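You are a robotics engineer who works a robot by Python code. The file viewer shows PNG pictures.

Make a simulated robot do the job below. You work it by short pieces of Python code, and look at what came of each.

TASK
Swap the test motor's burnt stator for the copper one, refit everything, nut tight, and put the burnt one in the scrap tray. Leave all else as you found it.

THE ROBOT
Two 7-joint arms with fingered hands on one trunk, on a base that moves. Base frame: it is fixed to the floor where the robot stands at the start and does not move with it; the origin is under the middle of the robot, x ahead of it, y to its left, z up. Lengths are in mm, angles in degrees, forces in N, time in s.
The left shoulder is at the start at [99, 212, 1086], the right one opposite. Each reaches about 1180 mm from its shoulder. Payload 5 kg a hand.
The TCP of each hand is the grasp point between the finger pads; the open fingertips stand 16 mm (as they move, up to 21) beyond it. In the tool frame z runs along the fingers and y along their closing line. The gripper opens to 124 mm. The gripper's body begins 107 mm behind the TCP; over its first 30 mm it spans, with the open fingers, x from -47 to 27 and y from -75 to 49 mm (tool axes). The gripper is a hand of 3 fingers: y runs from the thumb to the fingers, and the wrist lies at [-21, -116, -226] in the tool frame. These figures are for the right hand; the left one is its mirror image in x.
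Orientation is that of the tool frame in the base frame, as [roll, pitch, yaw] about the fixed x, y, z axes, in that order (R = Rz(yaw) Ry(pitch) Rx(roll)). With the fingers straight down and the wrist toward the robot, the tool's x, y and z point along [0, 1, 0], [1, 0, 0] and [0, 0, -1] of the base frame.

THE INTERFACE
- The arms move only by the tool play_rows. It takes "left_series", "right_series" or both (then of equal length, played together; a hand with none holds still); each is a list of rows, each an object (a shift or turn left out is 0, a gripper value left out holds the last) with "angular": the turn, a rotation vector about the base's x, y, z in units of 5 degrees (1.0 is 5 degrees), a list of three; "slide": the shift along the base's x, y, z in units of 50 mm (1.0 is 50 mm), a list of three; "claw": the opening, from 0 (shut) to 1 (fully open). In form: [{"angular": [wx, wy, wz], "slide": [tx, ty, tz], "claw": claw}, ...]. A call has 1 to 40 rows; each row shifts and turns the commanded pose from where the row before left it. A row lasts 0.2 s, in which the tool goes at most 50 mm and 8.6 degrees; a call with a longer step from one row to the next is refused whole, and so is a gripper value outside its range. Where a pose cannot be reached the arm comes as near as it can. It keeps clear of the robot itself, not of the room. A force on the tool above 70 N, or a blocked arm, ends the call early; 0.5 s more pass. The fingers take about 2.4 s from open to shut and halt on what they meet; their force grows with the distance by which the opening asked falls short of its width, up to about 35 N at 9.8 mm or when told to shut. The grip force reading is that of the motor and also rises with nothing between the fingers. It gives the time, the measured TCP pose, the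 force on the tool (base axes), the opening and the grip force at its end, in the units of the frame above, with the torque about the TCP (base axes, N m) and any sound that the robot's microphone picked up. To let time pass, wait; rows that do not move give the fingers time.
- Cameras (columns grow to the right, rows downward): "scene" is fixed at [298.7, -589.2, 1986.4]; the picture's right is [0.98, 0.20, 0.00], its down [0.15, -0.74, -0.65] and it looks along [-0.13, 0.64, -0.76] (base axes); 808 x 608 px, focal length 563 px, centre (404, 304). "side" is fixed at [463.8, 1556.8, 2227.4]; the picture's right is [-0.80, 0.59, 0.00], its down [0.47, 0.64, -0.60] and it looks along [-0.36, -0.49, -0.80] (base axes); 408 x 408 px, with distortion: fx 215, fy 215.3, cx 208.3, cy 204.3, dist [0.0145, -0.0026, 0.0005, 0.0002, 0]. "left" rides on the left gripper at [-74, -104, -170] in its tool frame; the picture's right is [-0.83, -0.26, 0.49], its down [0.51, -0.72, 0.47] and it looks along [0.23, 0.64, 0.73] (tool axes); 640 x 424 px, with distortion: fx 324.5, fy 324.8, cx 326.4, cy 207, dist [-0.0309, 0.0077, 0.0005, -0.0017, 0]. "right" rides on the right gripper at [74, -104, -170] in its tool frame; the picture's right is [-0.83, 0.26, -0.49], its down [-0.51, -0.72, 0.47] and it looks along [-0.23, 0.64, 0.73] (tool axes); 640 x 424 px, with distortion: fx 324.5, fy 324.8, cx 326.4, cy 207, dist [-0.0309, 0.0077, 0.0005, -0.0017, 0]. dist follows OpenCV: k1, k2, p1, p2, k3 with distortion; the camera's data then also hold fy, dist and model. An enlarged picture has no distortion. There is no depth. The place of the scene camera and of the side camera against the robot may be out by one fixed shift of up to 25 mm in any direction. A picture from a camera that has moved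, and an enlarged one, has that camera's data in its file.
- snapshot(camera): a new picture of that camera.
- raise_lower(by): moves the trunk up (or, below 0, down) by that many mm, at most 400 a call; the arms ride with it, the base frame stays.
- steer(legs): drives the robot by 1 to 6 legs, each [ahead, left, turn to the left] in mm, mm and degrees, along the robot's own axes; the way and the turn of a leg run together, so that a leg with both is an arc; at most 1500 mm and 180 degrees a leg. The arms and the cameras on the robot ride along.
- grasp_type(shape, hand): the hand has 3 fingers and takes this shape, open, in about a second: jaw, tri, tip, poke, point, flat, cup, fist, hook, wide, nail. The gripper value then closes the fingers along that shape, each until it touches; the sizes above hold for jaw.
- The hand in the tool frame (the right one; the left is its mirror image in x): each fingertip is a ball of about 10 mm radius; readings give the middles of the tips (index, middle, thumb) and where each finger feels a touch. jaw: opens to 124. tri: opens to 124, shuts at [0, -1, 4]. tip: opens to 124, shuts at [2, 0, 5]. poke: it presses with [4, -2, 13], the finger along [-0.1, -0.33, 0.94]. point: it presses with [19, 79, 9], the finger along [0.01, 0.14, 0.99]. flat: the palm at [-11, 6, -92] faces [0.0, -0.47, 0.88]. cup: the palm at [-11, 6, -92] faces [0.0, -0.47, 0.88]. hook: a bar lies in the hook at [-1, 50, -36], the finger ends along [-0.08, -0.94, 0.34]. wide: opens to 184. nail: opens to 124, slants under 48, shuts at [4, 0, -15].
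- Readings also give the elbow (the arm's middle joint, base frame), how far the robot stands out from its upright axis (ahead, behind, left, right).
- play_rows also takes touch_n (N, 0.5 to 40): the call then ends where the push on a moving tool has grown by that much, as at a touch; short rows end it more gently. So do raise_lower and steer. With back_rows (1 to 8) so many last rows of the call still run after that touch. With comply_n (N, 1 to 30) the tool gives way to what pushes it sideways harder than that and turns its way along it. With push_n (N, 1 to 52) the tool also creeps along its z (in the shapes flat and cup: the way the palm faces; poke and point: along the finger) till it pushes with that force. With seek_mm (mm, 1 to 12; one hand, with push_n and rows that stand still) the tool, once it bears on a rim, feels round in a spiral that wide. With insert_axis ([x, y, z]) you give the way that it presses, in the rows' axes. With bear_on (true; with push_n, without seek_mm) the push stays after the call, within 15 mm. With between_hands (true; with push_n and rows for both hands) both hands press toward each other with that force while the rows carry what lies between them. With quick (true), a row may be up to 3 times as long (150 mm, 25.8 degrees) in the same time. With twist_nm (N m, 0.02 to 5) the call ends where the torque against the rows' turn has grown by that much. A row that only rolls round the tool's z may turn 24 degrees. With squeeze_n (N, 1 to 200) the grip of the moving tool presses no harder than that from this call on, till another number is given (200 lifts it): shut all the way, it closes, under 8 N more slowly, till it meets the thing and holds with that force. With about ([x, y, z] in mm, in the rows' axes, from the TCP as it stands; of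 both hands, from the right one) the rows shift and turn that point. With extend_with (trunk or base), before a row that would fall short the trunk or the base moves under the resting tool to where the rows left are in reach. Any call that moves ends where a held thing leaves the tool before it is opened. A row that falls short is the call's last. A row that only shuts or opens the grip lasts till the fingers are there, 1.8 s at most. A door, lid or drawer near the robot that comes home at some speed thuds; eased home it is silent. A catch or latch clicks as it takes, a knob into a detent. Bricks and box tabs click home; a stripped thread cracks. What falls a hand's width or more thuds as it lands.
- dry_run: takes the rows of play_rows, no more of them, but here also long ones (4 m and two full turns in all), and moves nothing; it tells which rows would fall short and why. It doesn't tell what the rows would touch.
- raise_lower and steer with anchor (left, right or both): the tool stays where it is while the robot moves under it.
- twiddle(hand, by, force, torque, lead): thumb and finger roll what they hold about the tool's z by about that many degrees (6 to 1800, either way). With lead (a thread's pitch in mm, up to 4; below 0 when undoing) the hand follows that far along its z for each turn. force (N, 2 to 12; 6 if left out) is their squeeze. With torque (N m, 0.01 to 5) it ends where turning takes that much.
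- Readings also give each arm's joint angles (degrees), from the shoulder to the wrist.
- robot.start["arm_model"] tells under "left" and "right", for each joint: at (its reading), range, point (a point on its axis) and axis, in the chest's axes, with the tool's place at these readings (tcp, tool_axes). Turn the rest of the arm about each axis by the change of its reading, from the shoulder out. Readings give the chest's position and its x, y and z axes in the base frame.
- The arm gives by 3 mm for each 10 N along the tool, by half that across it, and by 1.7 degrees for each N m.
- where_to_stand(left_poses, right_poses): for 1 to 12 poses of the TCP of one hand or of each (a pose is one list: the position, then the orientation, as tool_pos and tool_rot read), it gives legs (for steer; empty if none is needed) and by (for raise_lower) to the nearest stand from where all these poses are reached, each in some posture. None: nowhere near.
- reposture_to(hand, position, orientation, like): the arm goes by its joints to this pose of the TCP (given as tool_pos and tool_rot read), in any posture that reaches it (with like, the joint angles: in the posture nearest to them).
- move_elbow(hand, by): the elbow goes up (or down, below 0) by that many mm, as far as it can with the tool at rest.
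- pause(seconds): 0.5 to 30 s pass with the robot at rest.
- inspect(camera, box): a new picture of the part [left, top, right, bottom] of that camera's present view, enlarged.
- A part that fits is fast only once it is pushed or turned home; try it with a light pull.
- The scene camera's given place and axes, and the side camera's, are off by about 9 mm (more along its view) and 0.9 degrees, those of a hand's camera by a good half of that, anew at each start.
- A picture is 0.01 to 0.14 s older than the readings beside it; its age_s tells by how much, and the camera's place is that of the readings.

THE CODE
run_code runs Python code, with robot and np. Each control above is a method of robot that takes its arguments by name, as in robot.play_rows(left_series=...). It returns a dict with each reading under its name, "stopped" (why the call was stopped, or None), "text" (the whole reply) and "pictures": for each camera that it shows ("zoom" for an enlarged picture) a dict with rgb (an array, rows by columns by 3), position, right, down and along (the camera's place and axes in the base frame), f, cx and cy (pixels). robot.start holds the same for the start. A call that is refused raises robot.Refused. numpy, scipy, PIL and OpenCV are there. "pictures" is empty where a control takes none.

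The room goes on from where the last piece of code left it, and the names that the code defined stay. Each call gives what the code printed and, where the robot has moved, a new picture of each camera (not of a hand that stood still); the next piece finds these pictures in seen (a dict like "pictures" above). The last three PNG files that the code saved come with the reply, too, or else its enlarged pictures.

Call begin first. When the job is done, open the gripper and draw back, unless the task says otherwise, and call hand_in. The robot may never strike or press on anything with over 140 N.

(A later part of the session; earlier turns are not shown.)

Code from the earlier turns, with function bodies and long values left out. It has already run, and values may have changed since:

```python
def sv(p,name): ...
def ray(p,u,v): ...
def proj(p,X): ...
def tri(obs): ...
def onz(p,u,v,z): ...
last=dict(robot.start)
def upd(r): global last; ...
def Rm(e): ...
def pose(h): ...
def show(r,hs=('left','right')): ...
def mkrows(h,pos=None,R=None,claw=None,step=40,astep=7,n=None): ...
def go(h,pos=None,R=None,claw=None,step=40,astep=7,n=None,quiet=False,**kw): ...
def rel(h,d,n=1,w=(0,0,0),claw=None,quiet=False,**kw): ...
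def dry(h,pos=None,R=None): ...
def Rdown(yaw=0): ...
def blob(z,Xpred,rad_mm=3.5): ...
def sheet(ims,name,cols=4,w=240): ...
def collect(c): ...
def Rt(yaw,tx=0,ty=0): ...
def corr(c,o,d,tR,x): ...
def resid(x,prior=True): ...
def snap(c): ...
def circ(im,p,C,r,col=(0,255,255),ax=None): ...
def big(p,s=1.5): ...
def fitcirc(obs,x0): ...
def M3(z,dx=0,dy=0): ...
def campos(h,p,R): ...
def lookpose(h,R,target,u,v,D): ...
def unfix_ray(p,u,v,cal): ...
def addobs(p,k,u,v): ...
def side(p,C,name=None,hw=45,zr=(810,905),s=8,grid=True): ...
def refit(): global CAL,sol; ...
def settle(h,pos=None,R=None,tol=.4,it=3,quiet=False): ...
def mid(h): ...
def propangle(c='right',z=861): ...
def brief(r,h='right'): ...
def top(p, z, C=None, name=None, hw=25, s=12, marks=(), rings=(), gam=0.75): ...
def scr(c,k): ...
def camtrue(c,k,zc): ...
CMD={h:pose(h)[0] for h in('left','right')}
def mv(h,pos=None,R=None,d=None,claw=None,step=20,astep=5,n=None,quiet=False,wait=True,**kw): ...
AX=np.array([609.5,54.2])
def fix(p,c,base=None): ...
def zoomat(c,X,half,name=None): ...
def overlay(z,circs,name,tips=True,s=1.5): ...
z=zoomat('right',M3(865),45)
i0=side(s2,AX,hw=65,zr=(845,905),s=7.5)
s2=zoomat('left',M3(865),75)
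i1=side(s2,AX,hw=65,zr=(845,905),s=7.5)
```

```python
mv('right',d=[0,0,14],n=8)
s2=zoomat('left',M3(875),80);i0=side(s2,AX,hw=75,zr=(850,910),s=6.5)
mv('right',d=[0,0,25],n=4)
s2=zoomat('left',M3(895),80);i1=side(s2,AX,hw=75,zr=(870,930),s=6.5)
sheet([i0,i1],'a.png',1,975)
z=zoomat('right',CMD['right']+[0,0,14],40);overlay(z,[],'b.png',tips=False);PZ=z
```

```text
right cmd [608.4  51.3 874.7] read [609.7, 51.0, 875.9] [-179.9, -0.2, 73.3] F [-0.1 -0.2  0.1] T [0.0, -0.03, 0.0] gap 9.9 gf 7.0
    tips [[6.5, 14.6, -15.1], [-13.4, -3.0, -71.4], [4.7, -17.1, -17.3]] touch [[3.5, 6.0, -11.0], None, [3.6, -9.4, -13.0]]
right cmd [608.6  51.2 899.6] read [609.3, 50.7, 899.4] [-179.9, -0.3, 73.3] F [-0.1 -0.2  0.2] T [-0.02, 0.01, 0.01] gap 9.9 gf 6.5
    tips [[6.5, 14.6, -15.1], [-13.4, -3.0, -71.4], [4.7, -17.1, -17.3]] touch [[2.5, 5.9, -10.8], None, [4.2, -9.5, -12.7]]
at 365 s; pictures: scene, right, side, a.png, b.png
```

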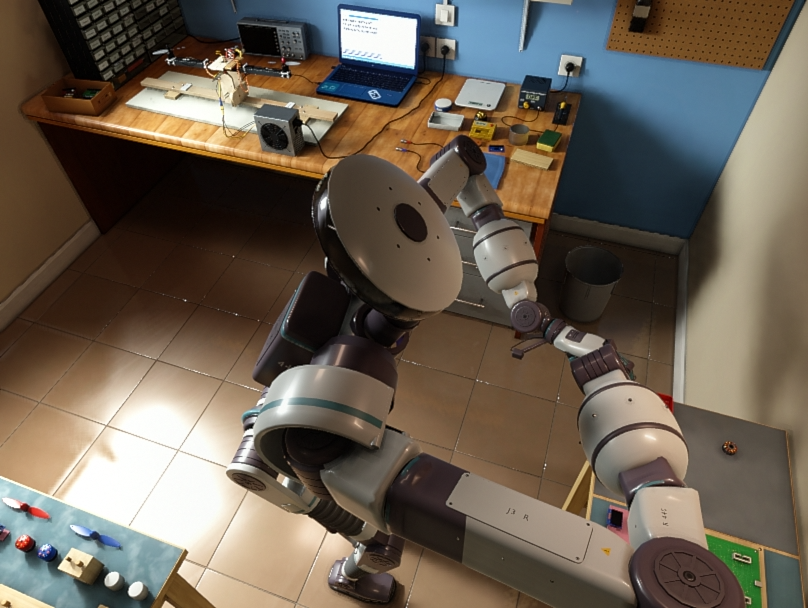

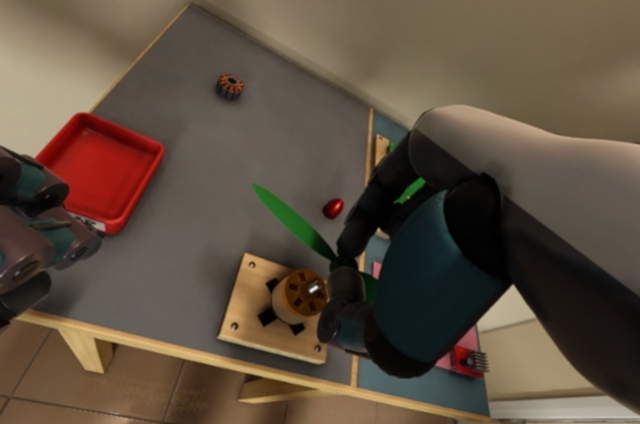

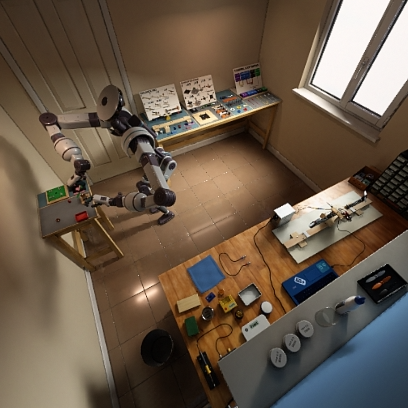

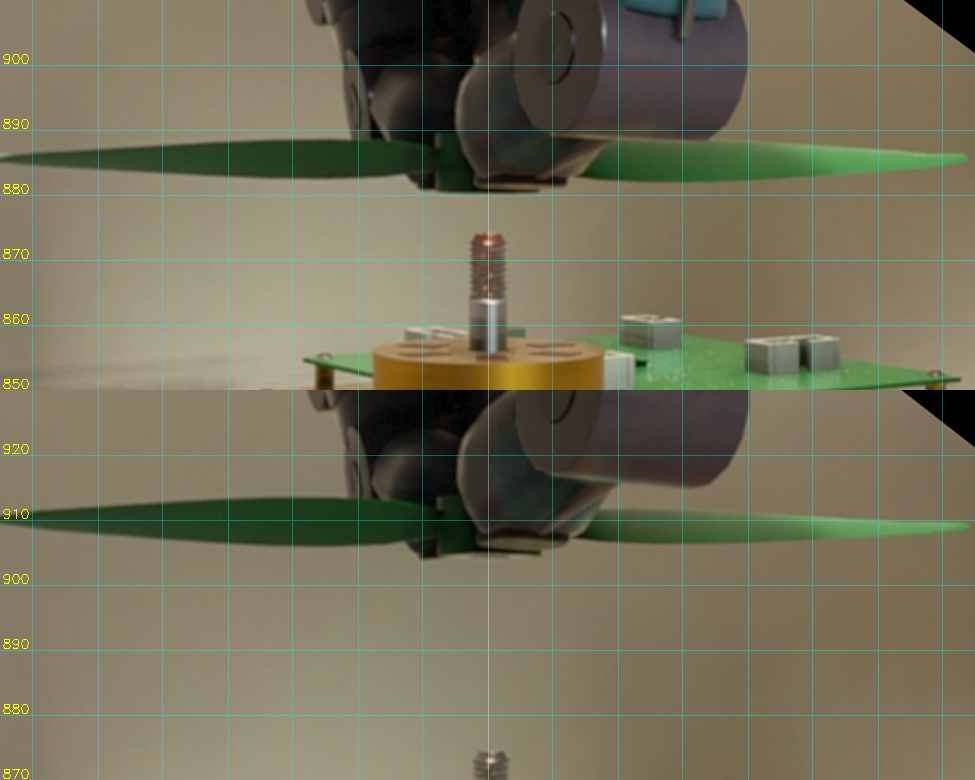

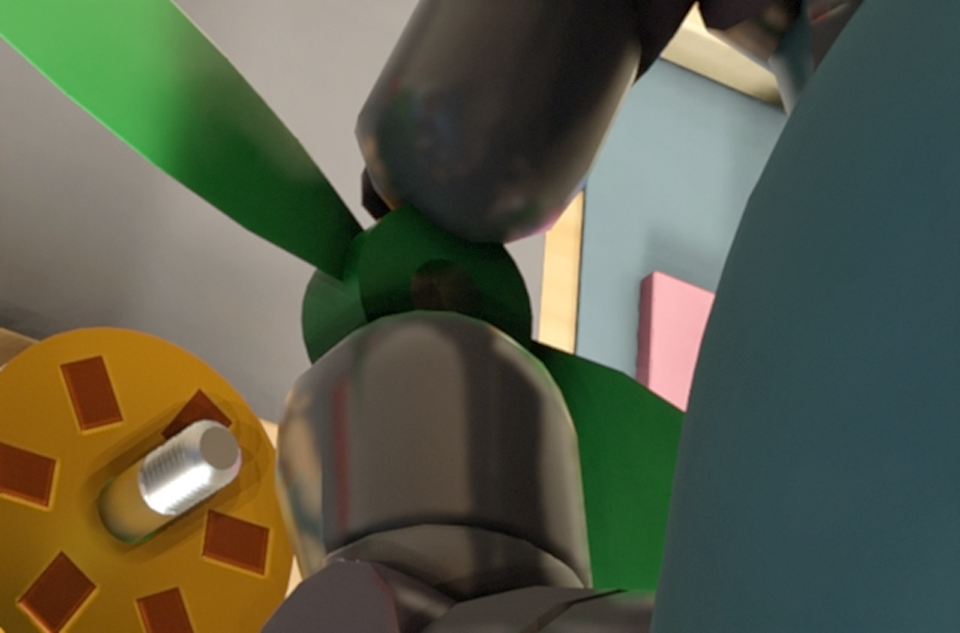

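```python
R=Rt(4)
mv('right',[815,25,899],R,step=20,astep=3)
mv('right',[815,25,820],step=12)
sv(snap('right'),'a.png')
mv('right',[815,25,800],step=8,touch_n=2)
z=zoomat('left',[815,28,810],45);side(z,[815,28],'b.png',hw=70,zr=(790,850),s=7);
```

```text
right cmd [815.1  24.  899.6] read [815.2, 23.1, 900.2] [-180.0, 0.3, 94.1] F [0.4 0.  0.1] T [-0.01, -0.01, -0.01] gap 9.9 gf 7.3
    tips [[6.5, 14.6, -15.1], [-13.4, -3.0, -71.4], [4.7, -17.1, -17.3]] touch [[4.1, 5.8, -10.7], None, [4.4, -9.5, -13.1]]
right cmd [815.2  25.  819.8] read [815.5, 25.1, 819.7] [-180.0, 0.3, 94.1] F [-0.3 -0.2 -0.3] T [0.0, -0.03, 0.02] gap 9.9 gf 6.9
    tips [[6.5, 14.6, -15.1], [-13.4, -3.0, -71.4], [4.7, -17.1, -17.3]] touch [[4.1, 6.2, -11.2], None, [3.4, -9.0, -12.4]]
right cmd [814.8  25.  799.5] read [814.5, 25.1, 798.4] [-180.0, 0.3, 94.1] F [-0.1  0.  -0.2] T [-0.01, 0.0, 0.03] gap 9.9 gf 6.6
    tips [[6.5, 14.6, -15.1], [-13.4, -3.0, -71.4], [4.7, -17.1, -17.3]] touch [[3.6, 6.0, -11.6], None, [3.9, -8.6, -13.1]]
side: right dir [-0.44 -0.9 ] cam [380.26 239.67 889.67]
at 372 s; pictures: scene, right, side, a.png, b.png
```

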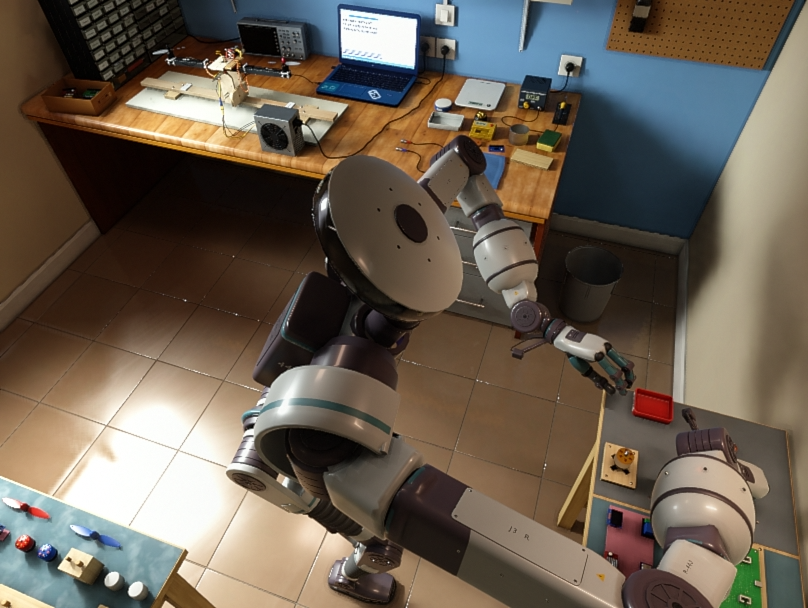

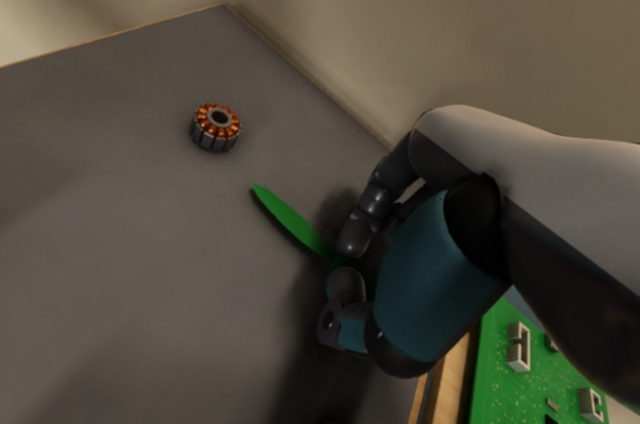

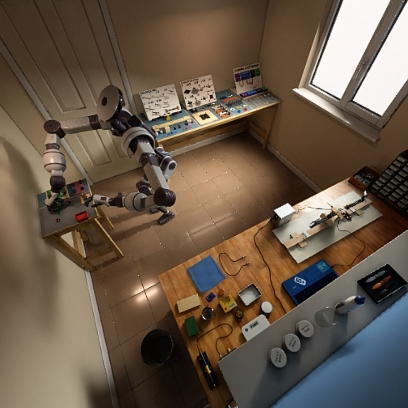

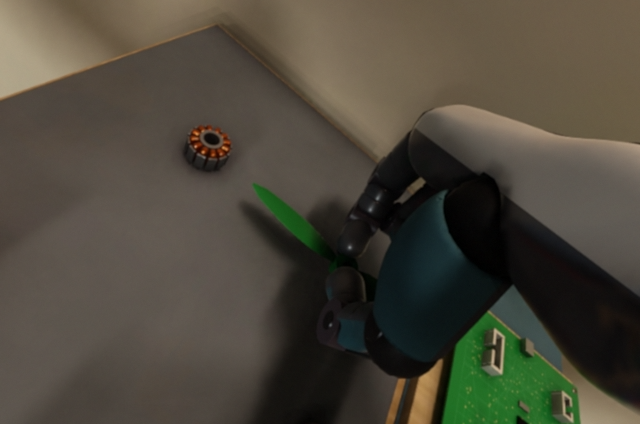

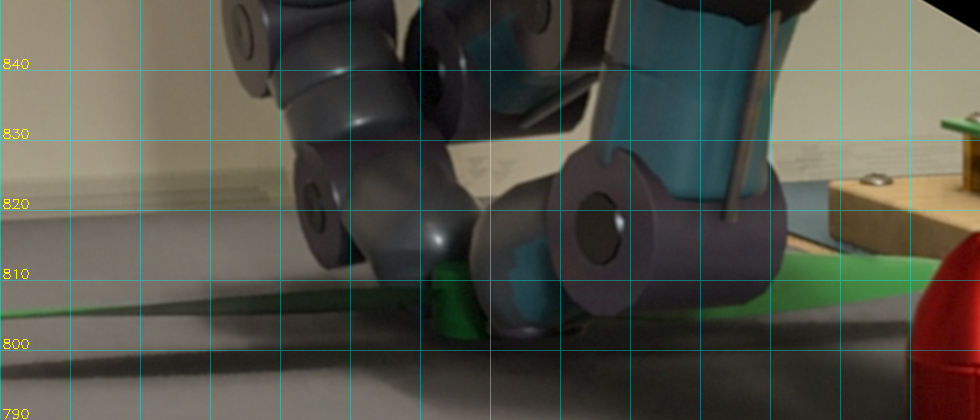

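```python
mv('right',d=[0,0,-8],n=12,touch_n=1.5)
PROPPOSE=(CMD['right'].copy(),pose('right')[1])
mv('right',d=[0,0,0.5],n=1,quiet=True)
mv('right',d=[0,0,0],n=3,claw=0.15)
mv('right',d=[0,0,0],n=2,claw=0.2)
mv('right',d=[0,0,20],n=4)
z=zoomat('right',[815,28,808],70,'a.png')
mv('right',d=[0,0,60],n=4)
z=zoomat('right',[840,139,815],36,'b.png');ST1=z
z=zoomat('left',[840,139,815],36,'c.png');ST2=z
```

```text
right cmd [815.   25.6 796.5] read [815.0, 25.6, 796.5] [-180.0, 0.3, 94.1] F [-0.3  0.   0.5] T [-0.02, -0.01, 0.0] gap 9.9 gf 7.2
   STOP stopped in row 8 (right hand): the force on the tool changed by as much as was asked; the commanded pose now lies on the row's line, as far along as the tool got
    tips [[6.5, 14.6, -15.1], [-13.4, -3.0, -71.4], [1.5, -16.8, -15.7]] touch [[3.3, 6.0, -9.9], None, [3.3, -9.4, -13.0]]
right cmd [814.4  24.9 796.4] read [814.1, 24.5, 796.2] [-180.0, 0.3, 94.1] F [0.5 0.3 0. ] T [-0.04, -0.02, 0.02] gap 18.9 gf 0.0
right cmd [814.4  24.8 796.4] read [814.2, 24.5, 796.2] [-180.0, 0.3, 94.1] F [-0.4 -0.2  0.2] T [0.02, -0.01, -0.01] gap 24.7 gf 0.0
right cmd [814.5  24.6 816.3] read [815.1, 23.9, 816.1] [-180.0, 0.3, 94.1] F [0.2 0.3 0.1] T [-0.01, -0.01, 0.0] gap 24.7 gf 0.0
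right cmd [814.8  24.7 876.5] read [816.2, 25.0, 877.5] [-180.0, 0.3, 94.1] F [-0.2 -0.  -0. ] T [-0.03, -0.02, -0.01] gap 24.8 gf 0.0
at 383 s; pictures: scene, right, side, a.png, b.png, c.png
```

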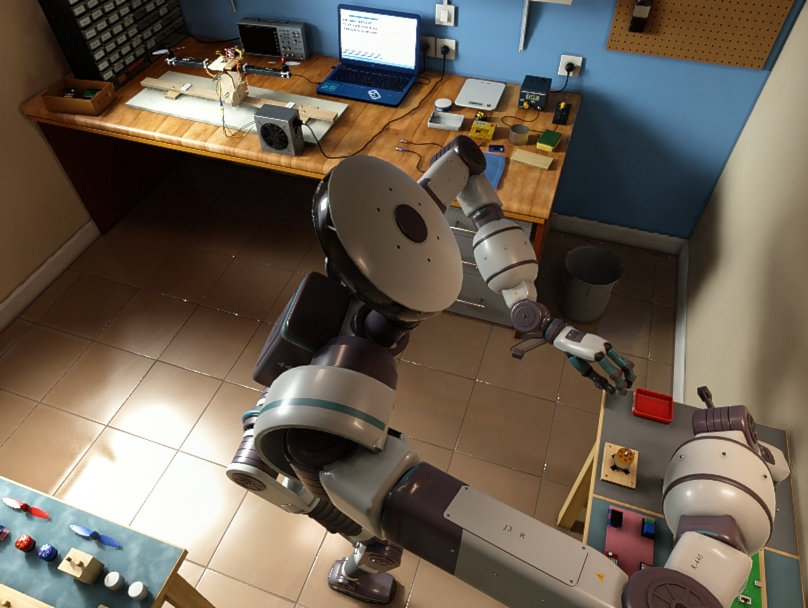

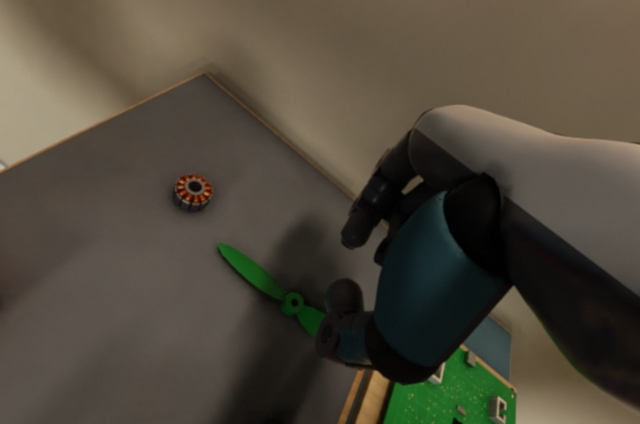

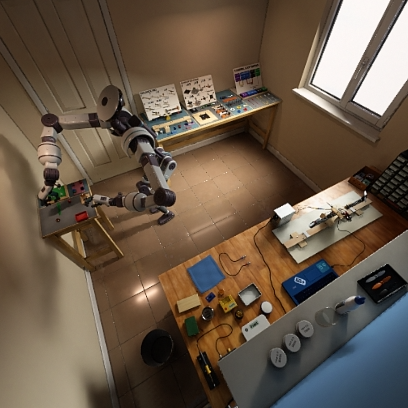

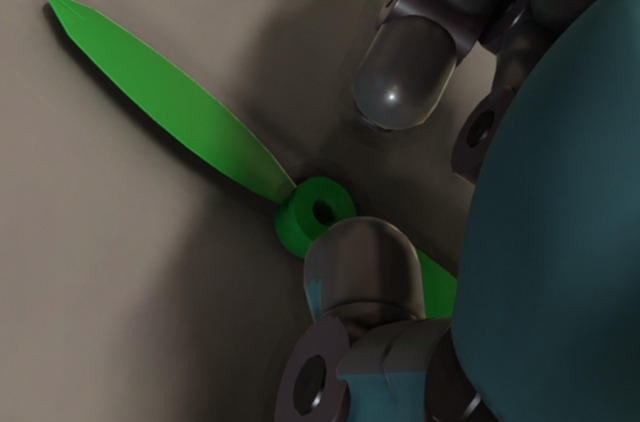

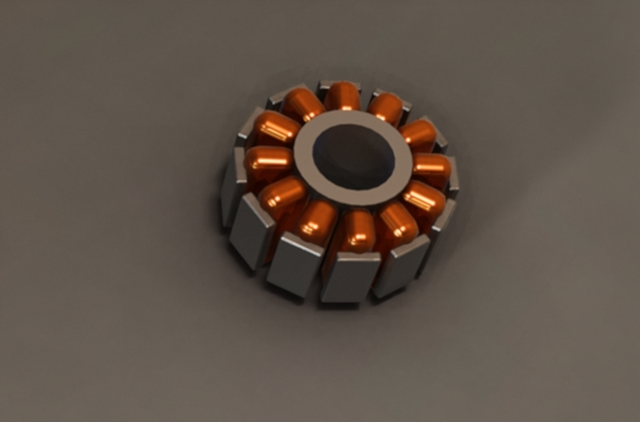

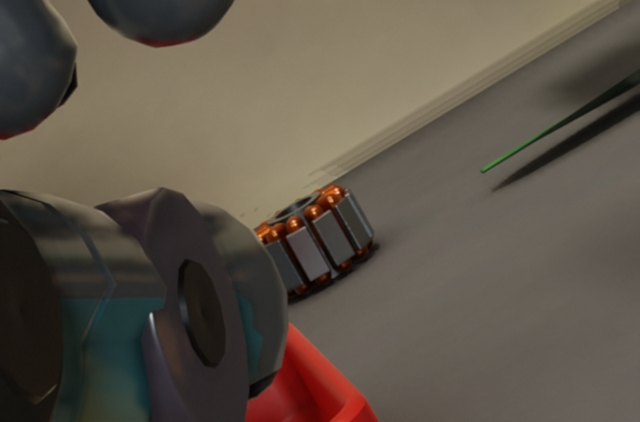

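```python
print('stator',tri([(ST1,353,157),(ST2,294,207)]))
mv('right',[740,40,930],Rt(10),step=30)
r=upd(robot.grasp_type(shape='tri',hand='right'));print(r['right_fingertips'],r['right_finger_gap'])
mv('right',M3(910),Rt(20),step=25,claw=0.45)
for c in(0.28,0.45):
    r=mv('right',n=3,claw=c);print(last['right_fingertips'])
s2=zoomat('left',M3(875),75);side(s2,AX,'a.png',hw=60,zr=(815,935),s=6);
```

```text
stator (array([848.58, 141.95, 818.02]), array([0.92, 0.92]))
right cmd [741.   40.8 929.8] read [742.1, 41.7, 929.7] [179.8, -0.2, 99.8] F [ 0.4  0.1 -0.2] T [0.0, 0.01, 0.0] gap 24.8 gf 0.0
[[10.7, 67.6, 5.4], [-12.4, 66.8, 5.2], [1.3, -71.2, 2.3]] 113.4
right cmd [609.   52.8 910. ] read [608.6, 51.4, 910.1] [-179.9, 0.0, 110.2] F [-0.   0.5 -0.1] T [0.03, 0.02, 0.02] gap 55.9 gf 0.0
right cmd [608.9  52.3 910. ] read [608.7, 51.4, 910.0] [-179.9, 0.0, 110.2] F [-0.2 -0.   0.5] T [0.0, 0.05, 0.05] gap 35.9 gf 0.1
[[11.9, 27.7, 4.2], [-12.5, 26.9, 3.9], [0.0, -28.0, 2.7]]
right cmd [608.9  52.1 910. ] read [608.7, 51.4, 910.1] [-179.9, 0.0, 110.2] F [ 0.1 -0.   0.2] T [-0.01, 0.0, 0.01] gap 54.8 gf 0.1
[[12.4, 37.5, 4.8], [-11.9, 37.8, 3.9], [0.7, -38.7, 3.3]]
side: right dir [-0.63 -0.78] cam [380.26 239.67 889.67]
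at 392 s; pictures: scene, right, side, a.png
```

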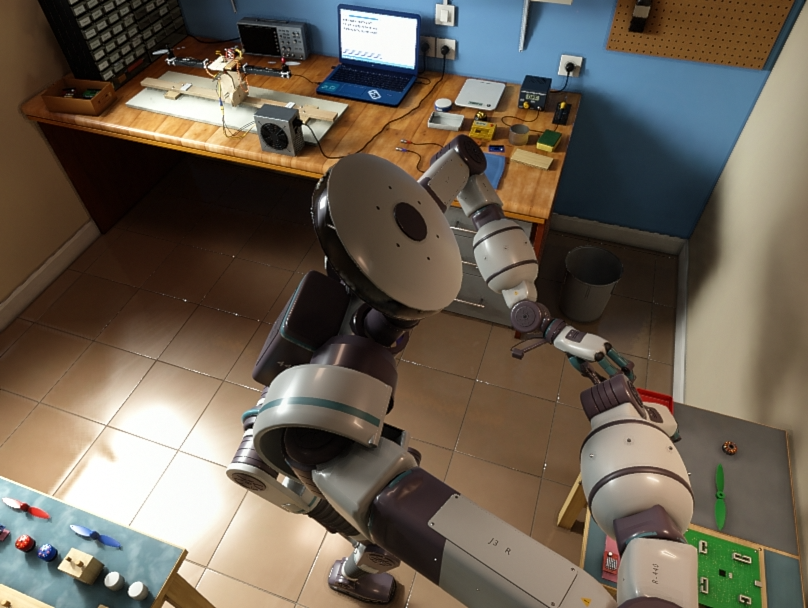

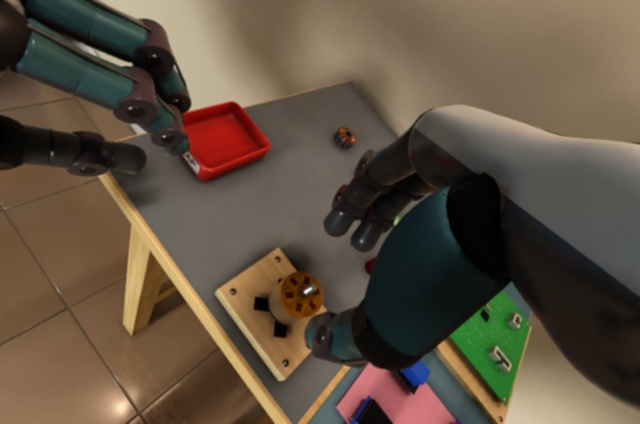

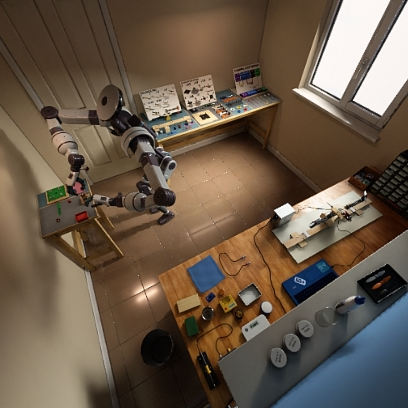

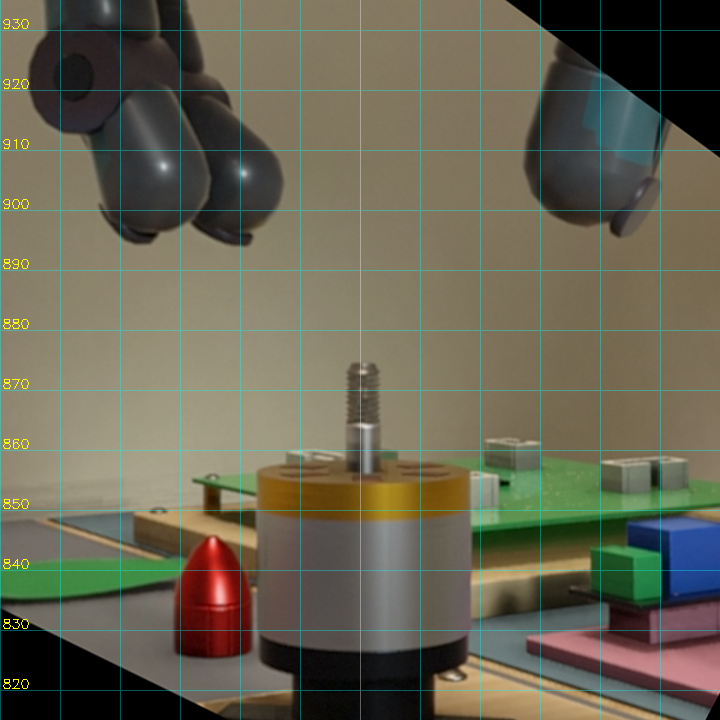

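```python
R=pose('right')[1];TRI=np.array([.2,1.0,0])
mv('right',M3(870)-R.apply(TRI),step=12)
mv('right',M3(849.5)-R.apply(TRI),step=6,touch_n=3)
z=zoomat('right',M3(850),55);overlay(z,[(M3(856),17.75),(M3(874.5),2)],'a.png')
mv('right',n=8,claw=0.0,squeeze_n=15)
BG=(CMD['right'].copy(),pose('right')[1])
s2=zoomat('left',M3(850),55);i0=side(s2,AX,hw=40,zr=(812,890),s=6)
for i in range(2): mv('right',d=[0,0,2],n=2)
s2=zoomat('left',M3(850),55);i1=side(s2,AX,hw=40,zr=(812,890),s=6)
sheet([i0,i1],'b.png',2,480)
```

```text
right cmd [608.9  53.8 869.8] read [609.9, 54.4, 869.2] [-179.9, -0.1, 110.0] F [-0.  -0.2  0.2] T [0.0, 0.04, -0.01] gap 55.0 gf 0.0
right cmd [608.4  53.8 849.4] read [607.2, 54.5, 848.9] [-179.9, -0.1, 110.0] F [ 0.4 -0.3 -0.2] T [-0.02, -0.02, 0.0] gap 55.0 gf 0.0
right cmd [608.2  53.9 849.3] read [607.1, 54.4, 848.8] [-179.9, -0.1, 110.0] F [-0.4 -0.6 -0. ] T [-0.02, 0.01, -0.01] gap 27.9 gf 15.2
    tips [[12.4, 22.0, 5.5], [-13.0, 22.9, 4.3], [-0.2, -24.1, 2.4]] touch [[10.4, 16.3, 5.8], [-7.7, 17.0, 4.2], [-0.5, -16.5, 3.2]]
right cmd [608.3  54.2 851.4] read [608.7, 55.5, 851.5] [-179.9, -0.1, 110.0] F [-1.1 -1.1 -0.8] T [0.02, 0.0, 0.01] gap 27.1 gf 15.3
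    tips [[12.2, 21.2, 4.3], [-13.0, 22.9, 4.3], [-0.2, -24.1, 2.4]] touch [[9.4, 15.5, 5.1], [-8.5, 17.4, 3.5], [-0.8, -15.9, 2.2]]
right cmd [608.4  54.3 853.5] read [608.8, 55.1, 854.0] [-179.9, -0.1, 110.0] F [-0.5 -0.5 -0.4] T [-0.01, -0.01, -0.01] gap 27.1 gf 14.9
    tips [[12.2, 21.2, 4.3], [-13.0, 22.9, 4.3], [-0.2, -24.1, 2.4]] touch [[9.8, 14.3, 5.5], [-8.3, 17.7, 4.3], [-0.5, -16.0, 3.0]]
at 402 s; pictures: scene, right, side, a.png, b.png
```

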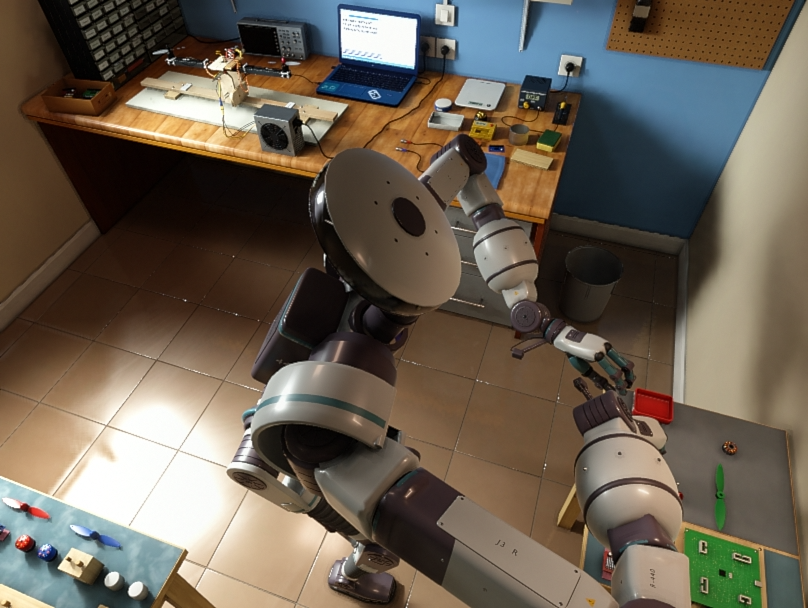

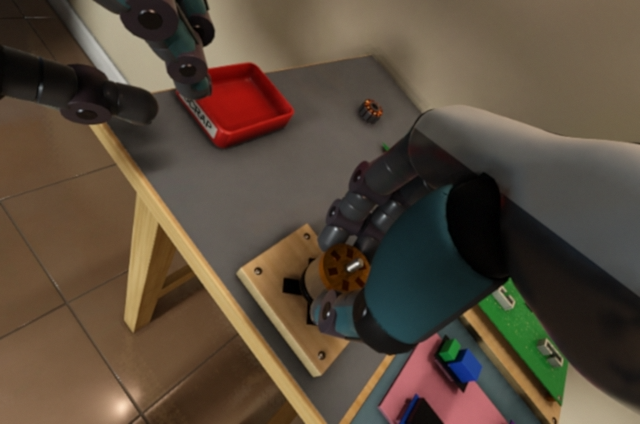

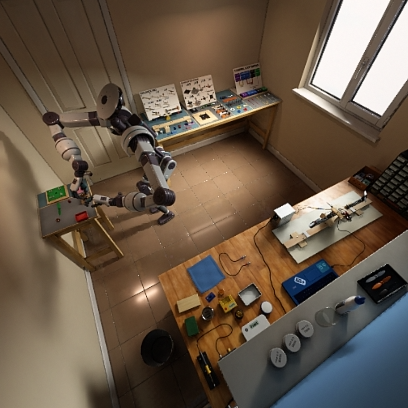

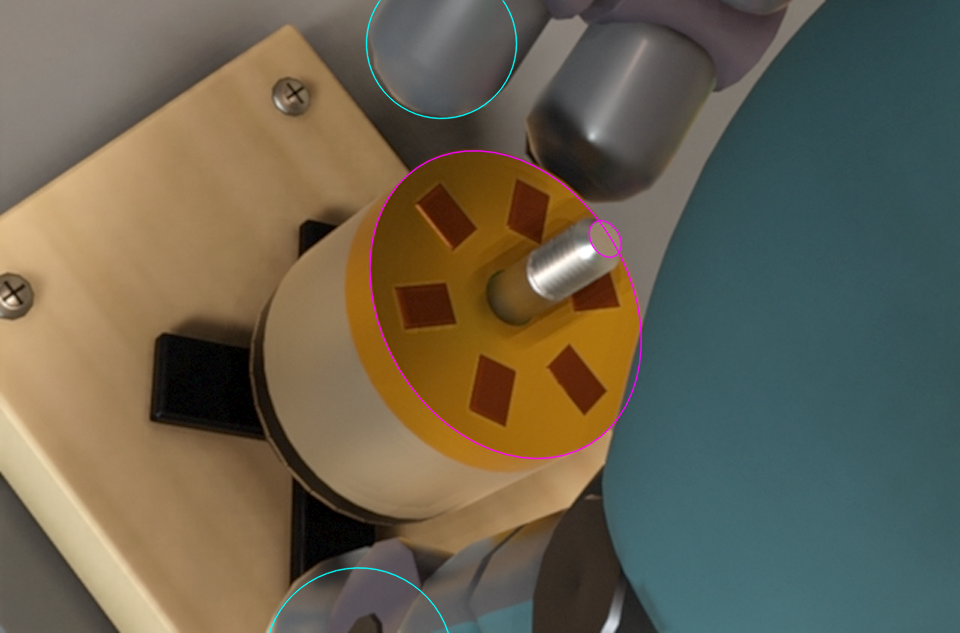

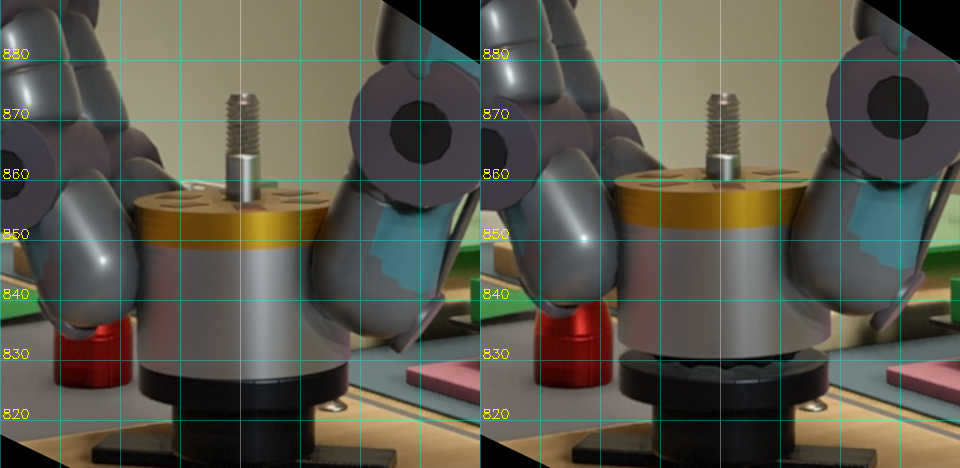

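```python
ims=[]
for i in range(4):
    r=mv('right',d=[0,0,12],n=6,touch_n=6)
    s2=zoomat('left',M3(862),65);ims.append(side(s2,AX,hw=40,zr=(815,915),s=5))
    if r['stopped']: break
sheet(ims,'a.png',2,400)
```

```text
right cmd [608.4  54.5 865.6] read [608.8, 55.0, 866.0] [-179.9, -0.1, 110.0] F [ 0.2 -0.4 -0.4] T [-0.01, 0.0, 0.0] gap 27.1 gf 15.4
    tips [[12.2, 21.2, 4.3], [-13.0, 22.9, 4.3], [-0.2, -24.1, 2.4]] touch [[9.2, 16.0, 5.6], [-8.1, 16.8, 4.2], [-1.1, -16.4, 3.3]]
right cmd [608.4  54.6 877.4] read [608.2, 55.6, 876.7] [-179.9, -0.1, 110.0] F [-0.4  0.2 -0.4] T [-0.02, 0.04, -0.01] gap 27.0 gf 14.1
    tips [[12.2, 21.2, 4.3], [-13.0, 22.9, 4.3], [1.5, -23.7, 3.0]] touch [[8.8, 15.8, 5.2], [-8.3, 16.9, 4.6], [-0.5, -16.2, 3.1]]
right cmd [608.3  54.6 889.6] read [607.7, 54.6, 890.5] [-179.9, -0.1, 110.0] F [-0.1 -0.2 -0.5] T [-0.04, 0.02, 0.0] gap 26.9 gf 15.0
    tips [[12.2, 21.2, 4.3], [-13.0, 22.9, 4.3], [0.0, -24.3, 3.4]] touch [[8.9, 14.9, 4.7], [-8.2, 16.9, 4.2], [-1.0, -15.5, 2.8]]
right cmd [608.6  54.7 901.8] read [610.0, 54.8, 902.8] [-179.9, -0.1, 110.0] F [ 0.   0.2 -0.1] T [-0.02, -0.01, 0.02] gap 26.9 gf 14.9
    tips [[12.2, 21.2, 4.3], [-13.0, 22.9, 4.3], [0.0, -24.3, 3.4]] touch [[10.3, 14.5, 4.7], [-8.7, 17.0, 4.7], [-1.1, -15.6, 2.8]]
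at 410 s; pictures: scene, right, side, a.png
```

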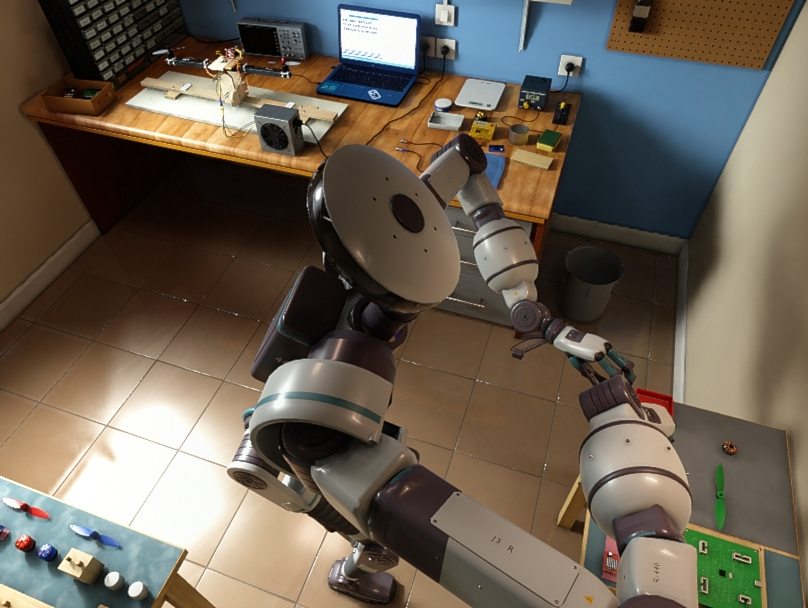

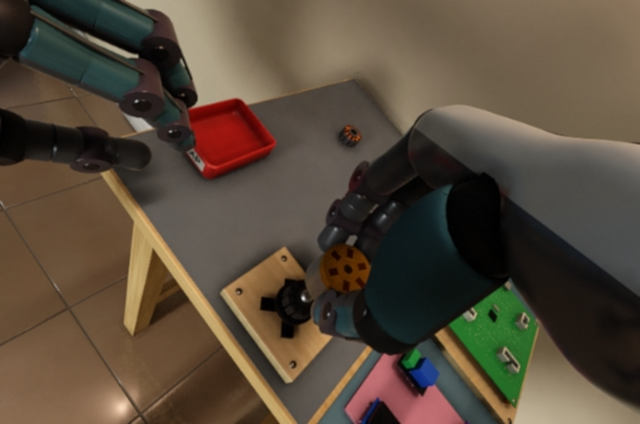

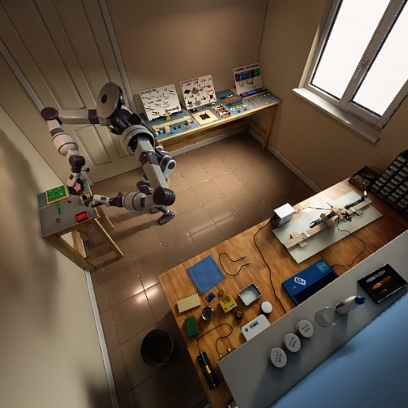

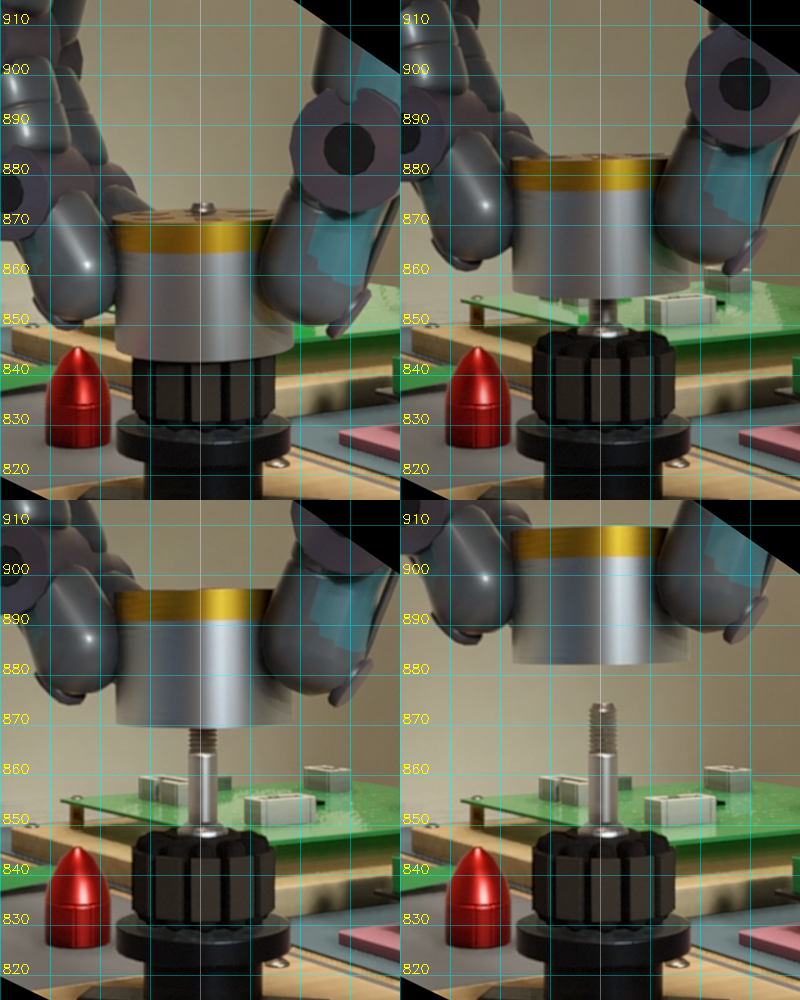

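```python
BZ=zoomat('right',CMD['right']+[0,0,5],40);overlay(BZ,[(np.r_[AX,CMD['right'][2]+7],17.75),(np.r_[AX,CMD['right'][2]+7],3)],'a.png',tips=False)
print(dry('right',[735,100,825],pose('right')[1]).split('\n')[0])
mv('right',[735,100,902],step=18)
mv('right',[735,100,835],step=12)
mv('right',[735,100,815],step=1.5,touch_n=2)
BELLPOSE=(CMD['right'].copy(),pose('right')[1])
z=zoomat('left',[735,100,815],45);side(z,[735,100],'b.png',hw=50,zr=(790,850),s=7);
```

```text
every row is in reach
right cmd [734.4 100.8 901.2] read [733.9, 101.7, 900.5] [-179.9, -0.1, 110.0] F [ 0.2  0.1 -0. ] T [-0.01, 0.01, 0.0] gap 26.4 gf 15.3
    tips [[12.2, 21.2, 4.3], [-13.5, 21.6, 5.3], [1.0, -25.4, 2.7]] touch [[8.9, 15.9, 5.0], [-7.7, 17.5, 5.4], [0.1, -16.7, 4.9]]
right cmd [735.4 100.  835.2] read [735.7, 99.9, 835.3] [-179.8, -0.1, 110.0] F [-0.2 -0.9 -0.2] T [0.01, -0.01, -0.01] gap 26.3 gf 14.8
    tips [[12.2, 21.2, 4.3], [-13.2, 22.5, 5.0], [-0.2, -24.4, 2.8]] touch [[9.4, 14.8, 4.9], [-7.7, 16.9, 5.0], [-0.4, -15.2, 3.2]]
right cmd [734.3  98.6 819.6] read [734.3, 98.6, 819.6] [-179.8, -0.1, 110.0] F [0.2 0.2 0.3] T [0.03, -0.02, 0.01] gap 27.2 gf 14.9
   STOP stopped in row 14 (right hand): the force on the tool changed by as much as was asked; the commanded pose now lies on the row's line, as far along as the tool got
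    tips [[12.2, 21.2, 4.3], [-11.9, 23.9, 3.9], [-0.1, -25.0, 2.9]] touch [[8.8, 14.8, 4.4], [-7.2, 16.9, 4.4], [-0.1, -16.6, 2.8]]
side: right dir [-0.37 -0.93] cam [380.26 239.67 889.67]
at 419 s; pictures: scene, right, side, a.png, b.png
```

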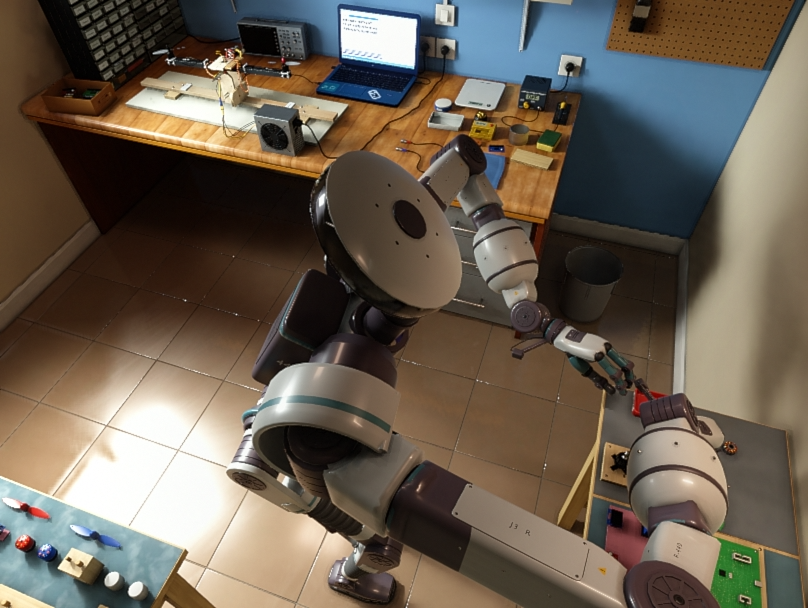

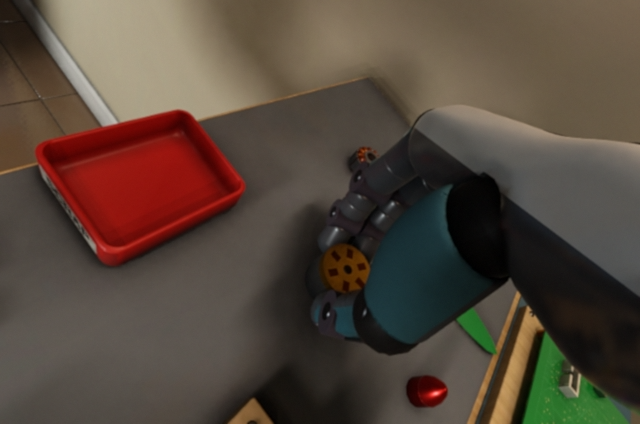

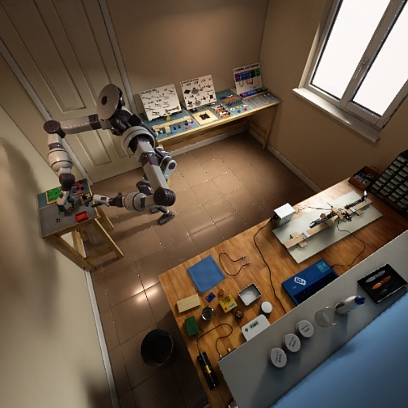

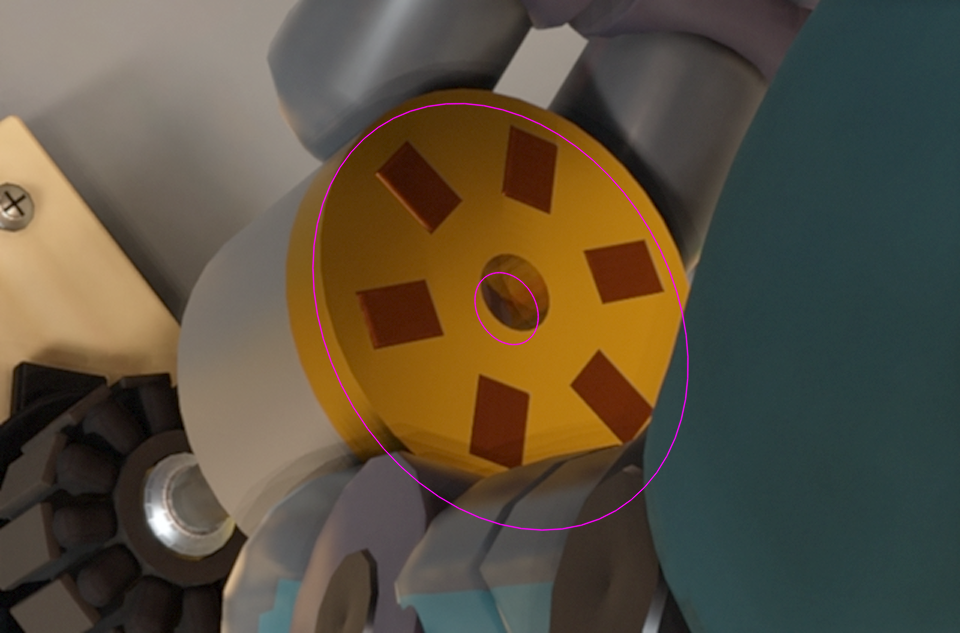

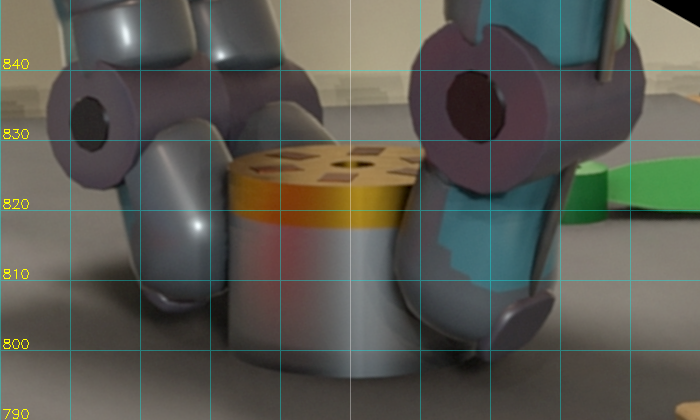

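```python
mv('right',n=3,claw=0.30,quiet=True)
mv('right',n=3,claw=0.42)
mv('right',d=[0,0,90],step=15)
z=zoomat('right',[735,100,820],50);top(z,826.5,[735,100],'c.png',rings=[17.75,3.2],hw=25,s=10)
mv('right',M3(912),Rt(20),step=25,claw=0.38)
z=zoomat('right',M3(848),40,'a.png')
s2=zoomat('left',M3(848),45);side(s2,AX,'b.png',hw=30,zr=(812,880),s=11);SREF=s2
```

```text
right cmd [734.3  98.6 819.5] read [734.3, 98.6, 819.5] [-179.8, -0.1, 110.0] F [-0.1 -0.  -0.1] T [0.04, -0.03, 0.01] gap 48.3 gf 0.0
right cmd [734.7 100.1 909.4] read [735.1, 101.6, 909.3] [-179.8, -0.1, 110.0] F [-0.3  0.1  0.1] T [0.08, 0.0, 0.01] gap 48.4 gf 0.1
top: centre [735. 100.] z 826.5 (up=+x,left=+y) 10 px/mm
right cmd [609.8  54.  911.7] read [610.0, 53.9, 911.4] [179.9, -0.1, 109.9] F [ 0.1 -0.2 -0. ] T [0.01, 0.05, -0.01] gap 46.4 gf 0.0
side: right dir [-0.63 -0.78] cam [380.13 239.25 889.19]
at 427 s; pictures: scene, right, side, c.png, a.png, b.png
```

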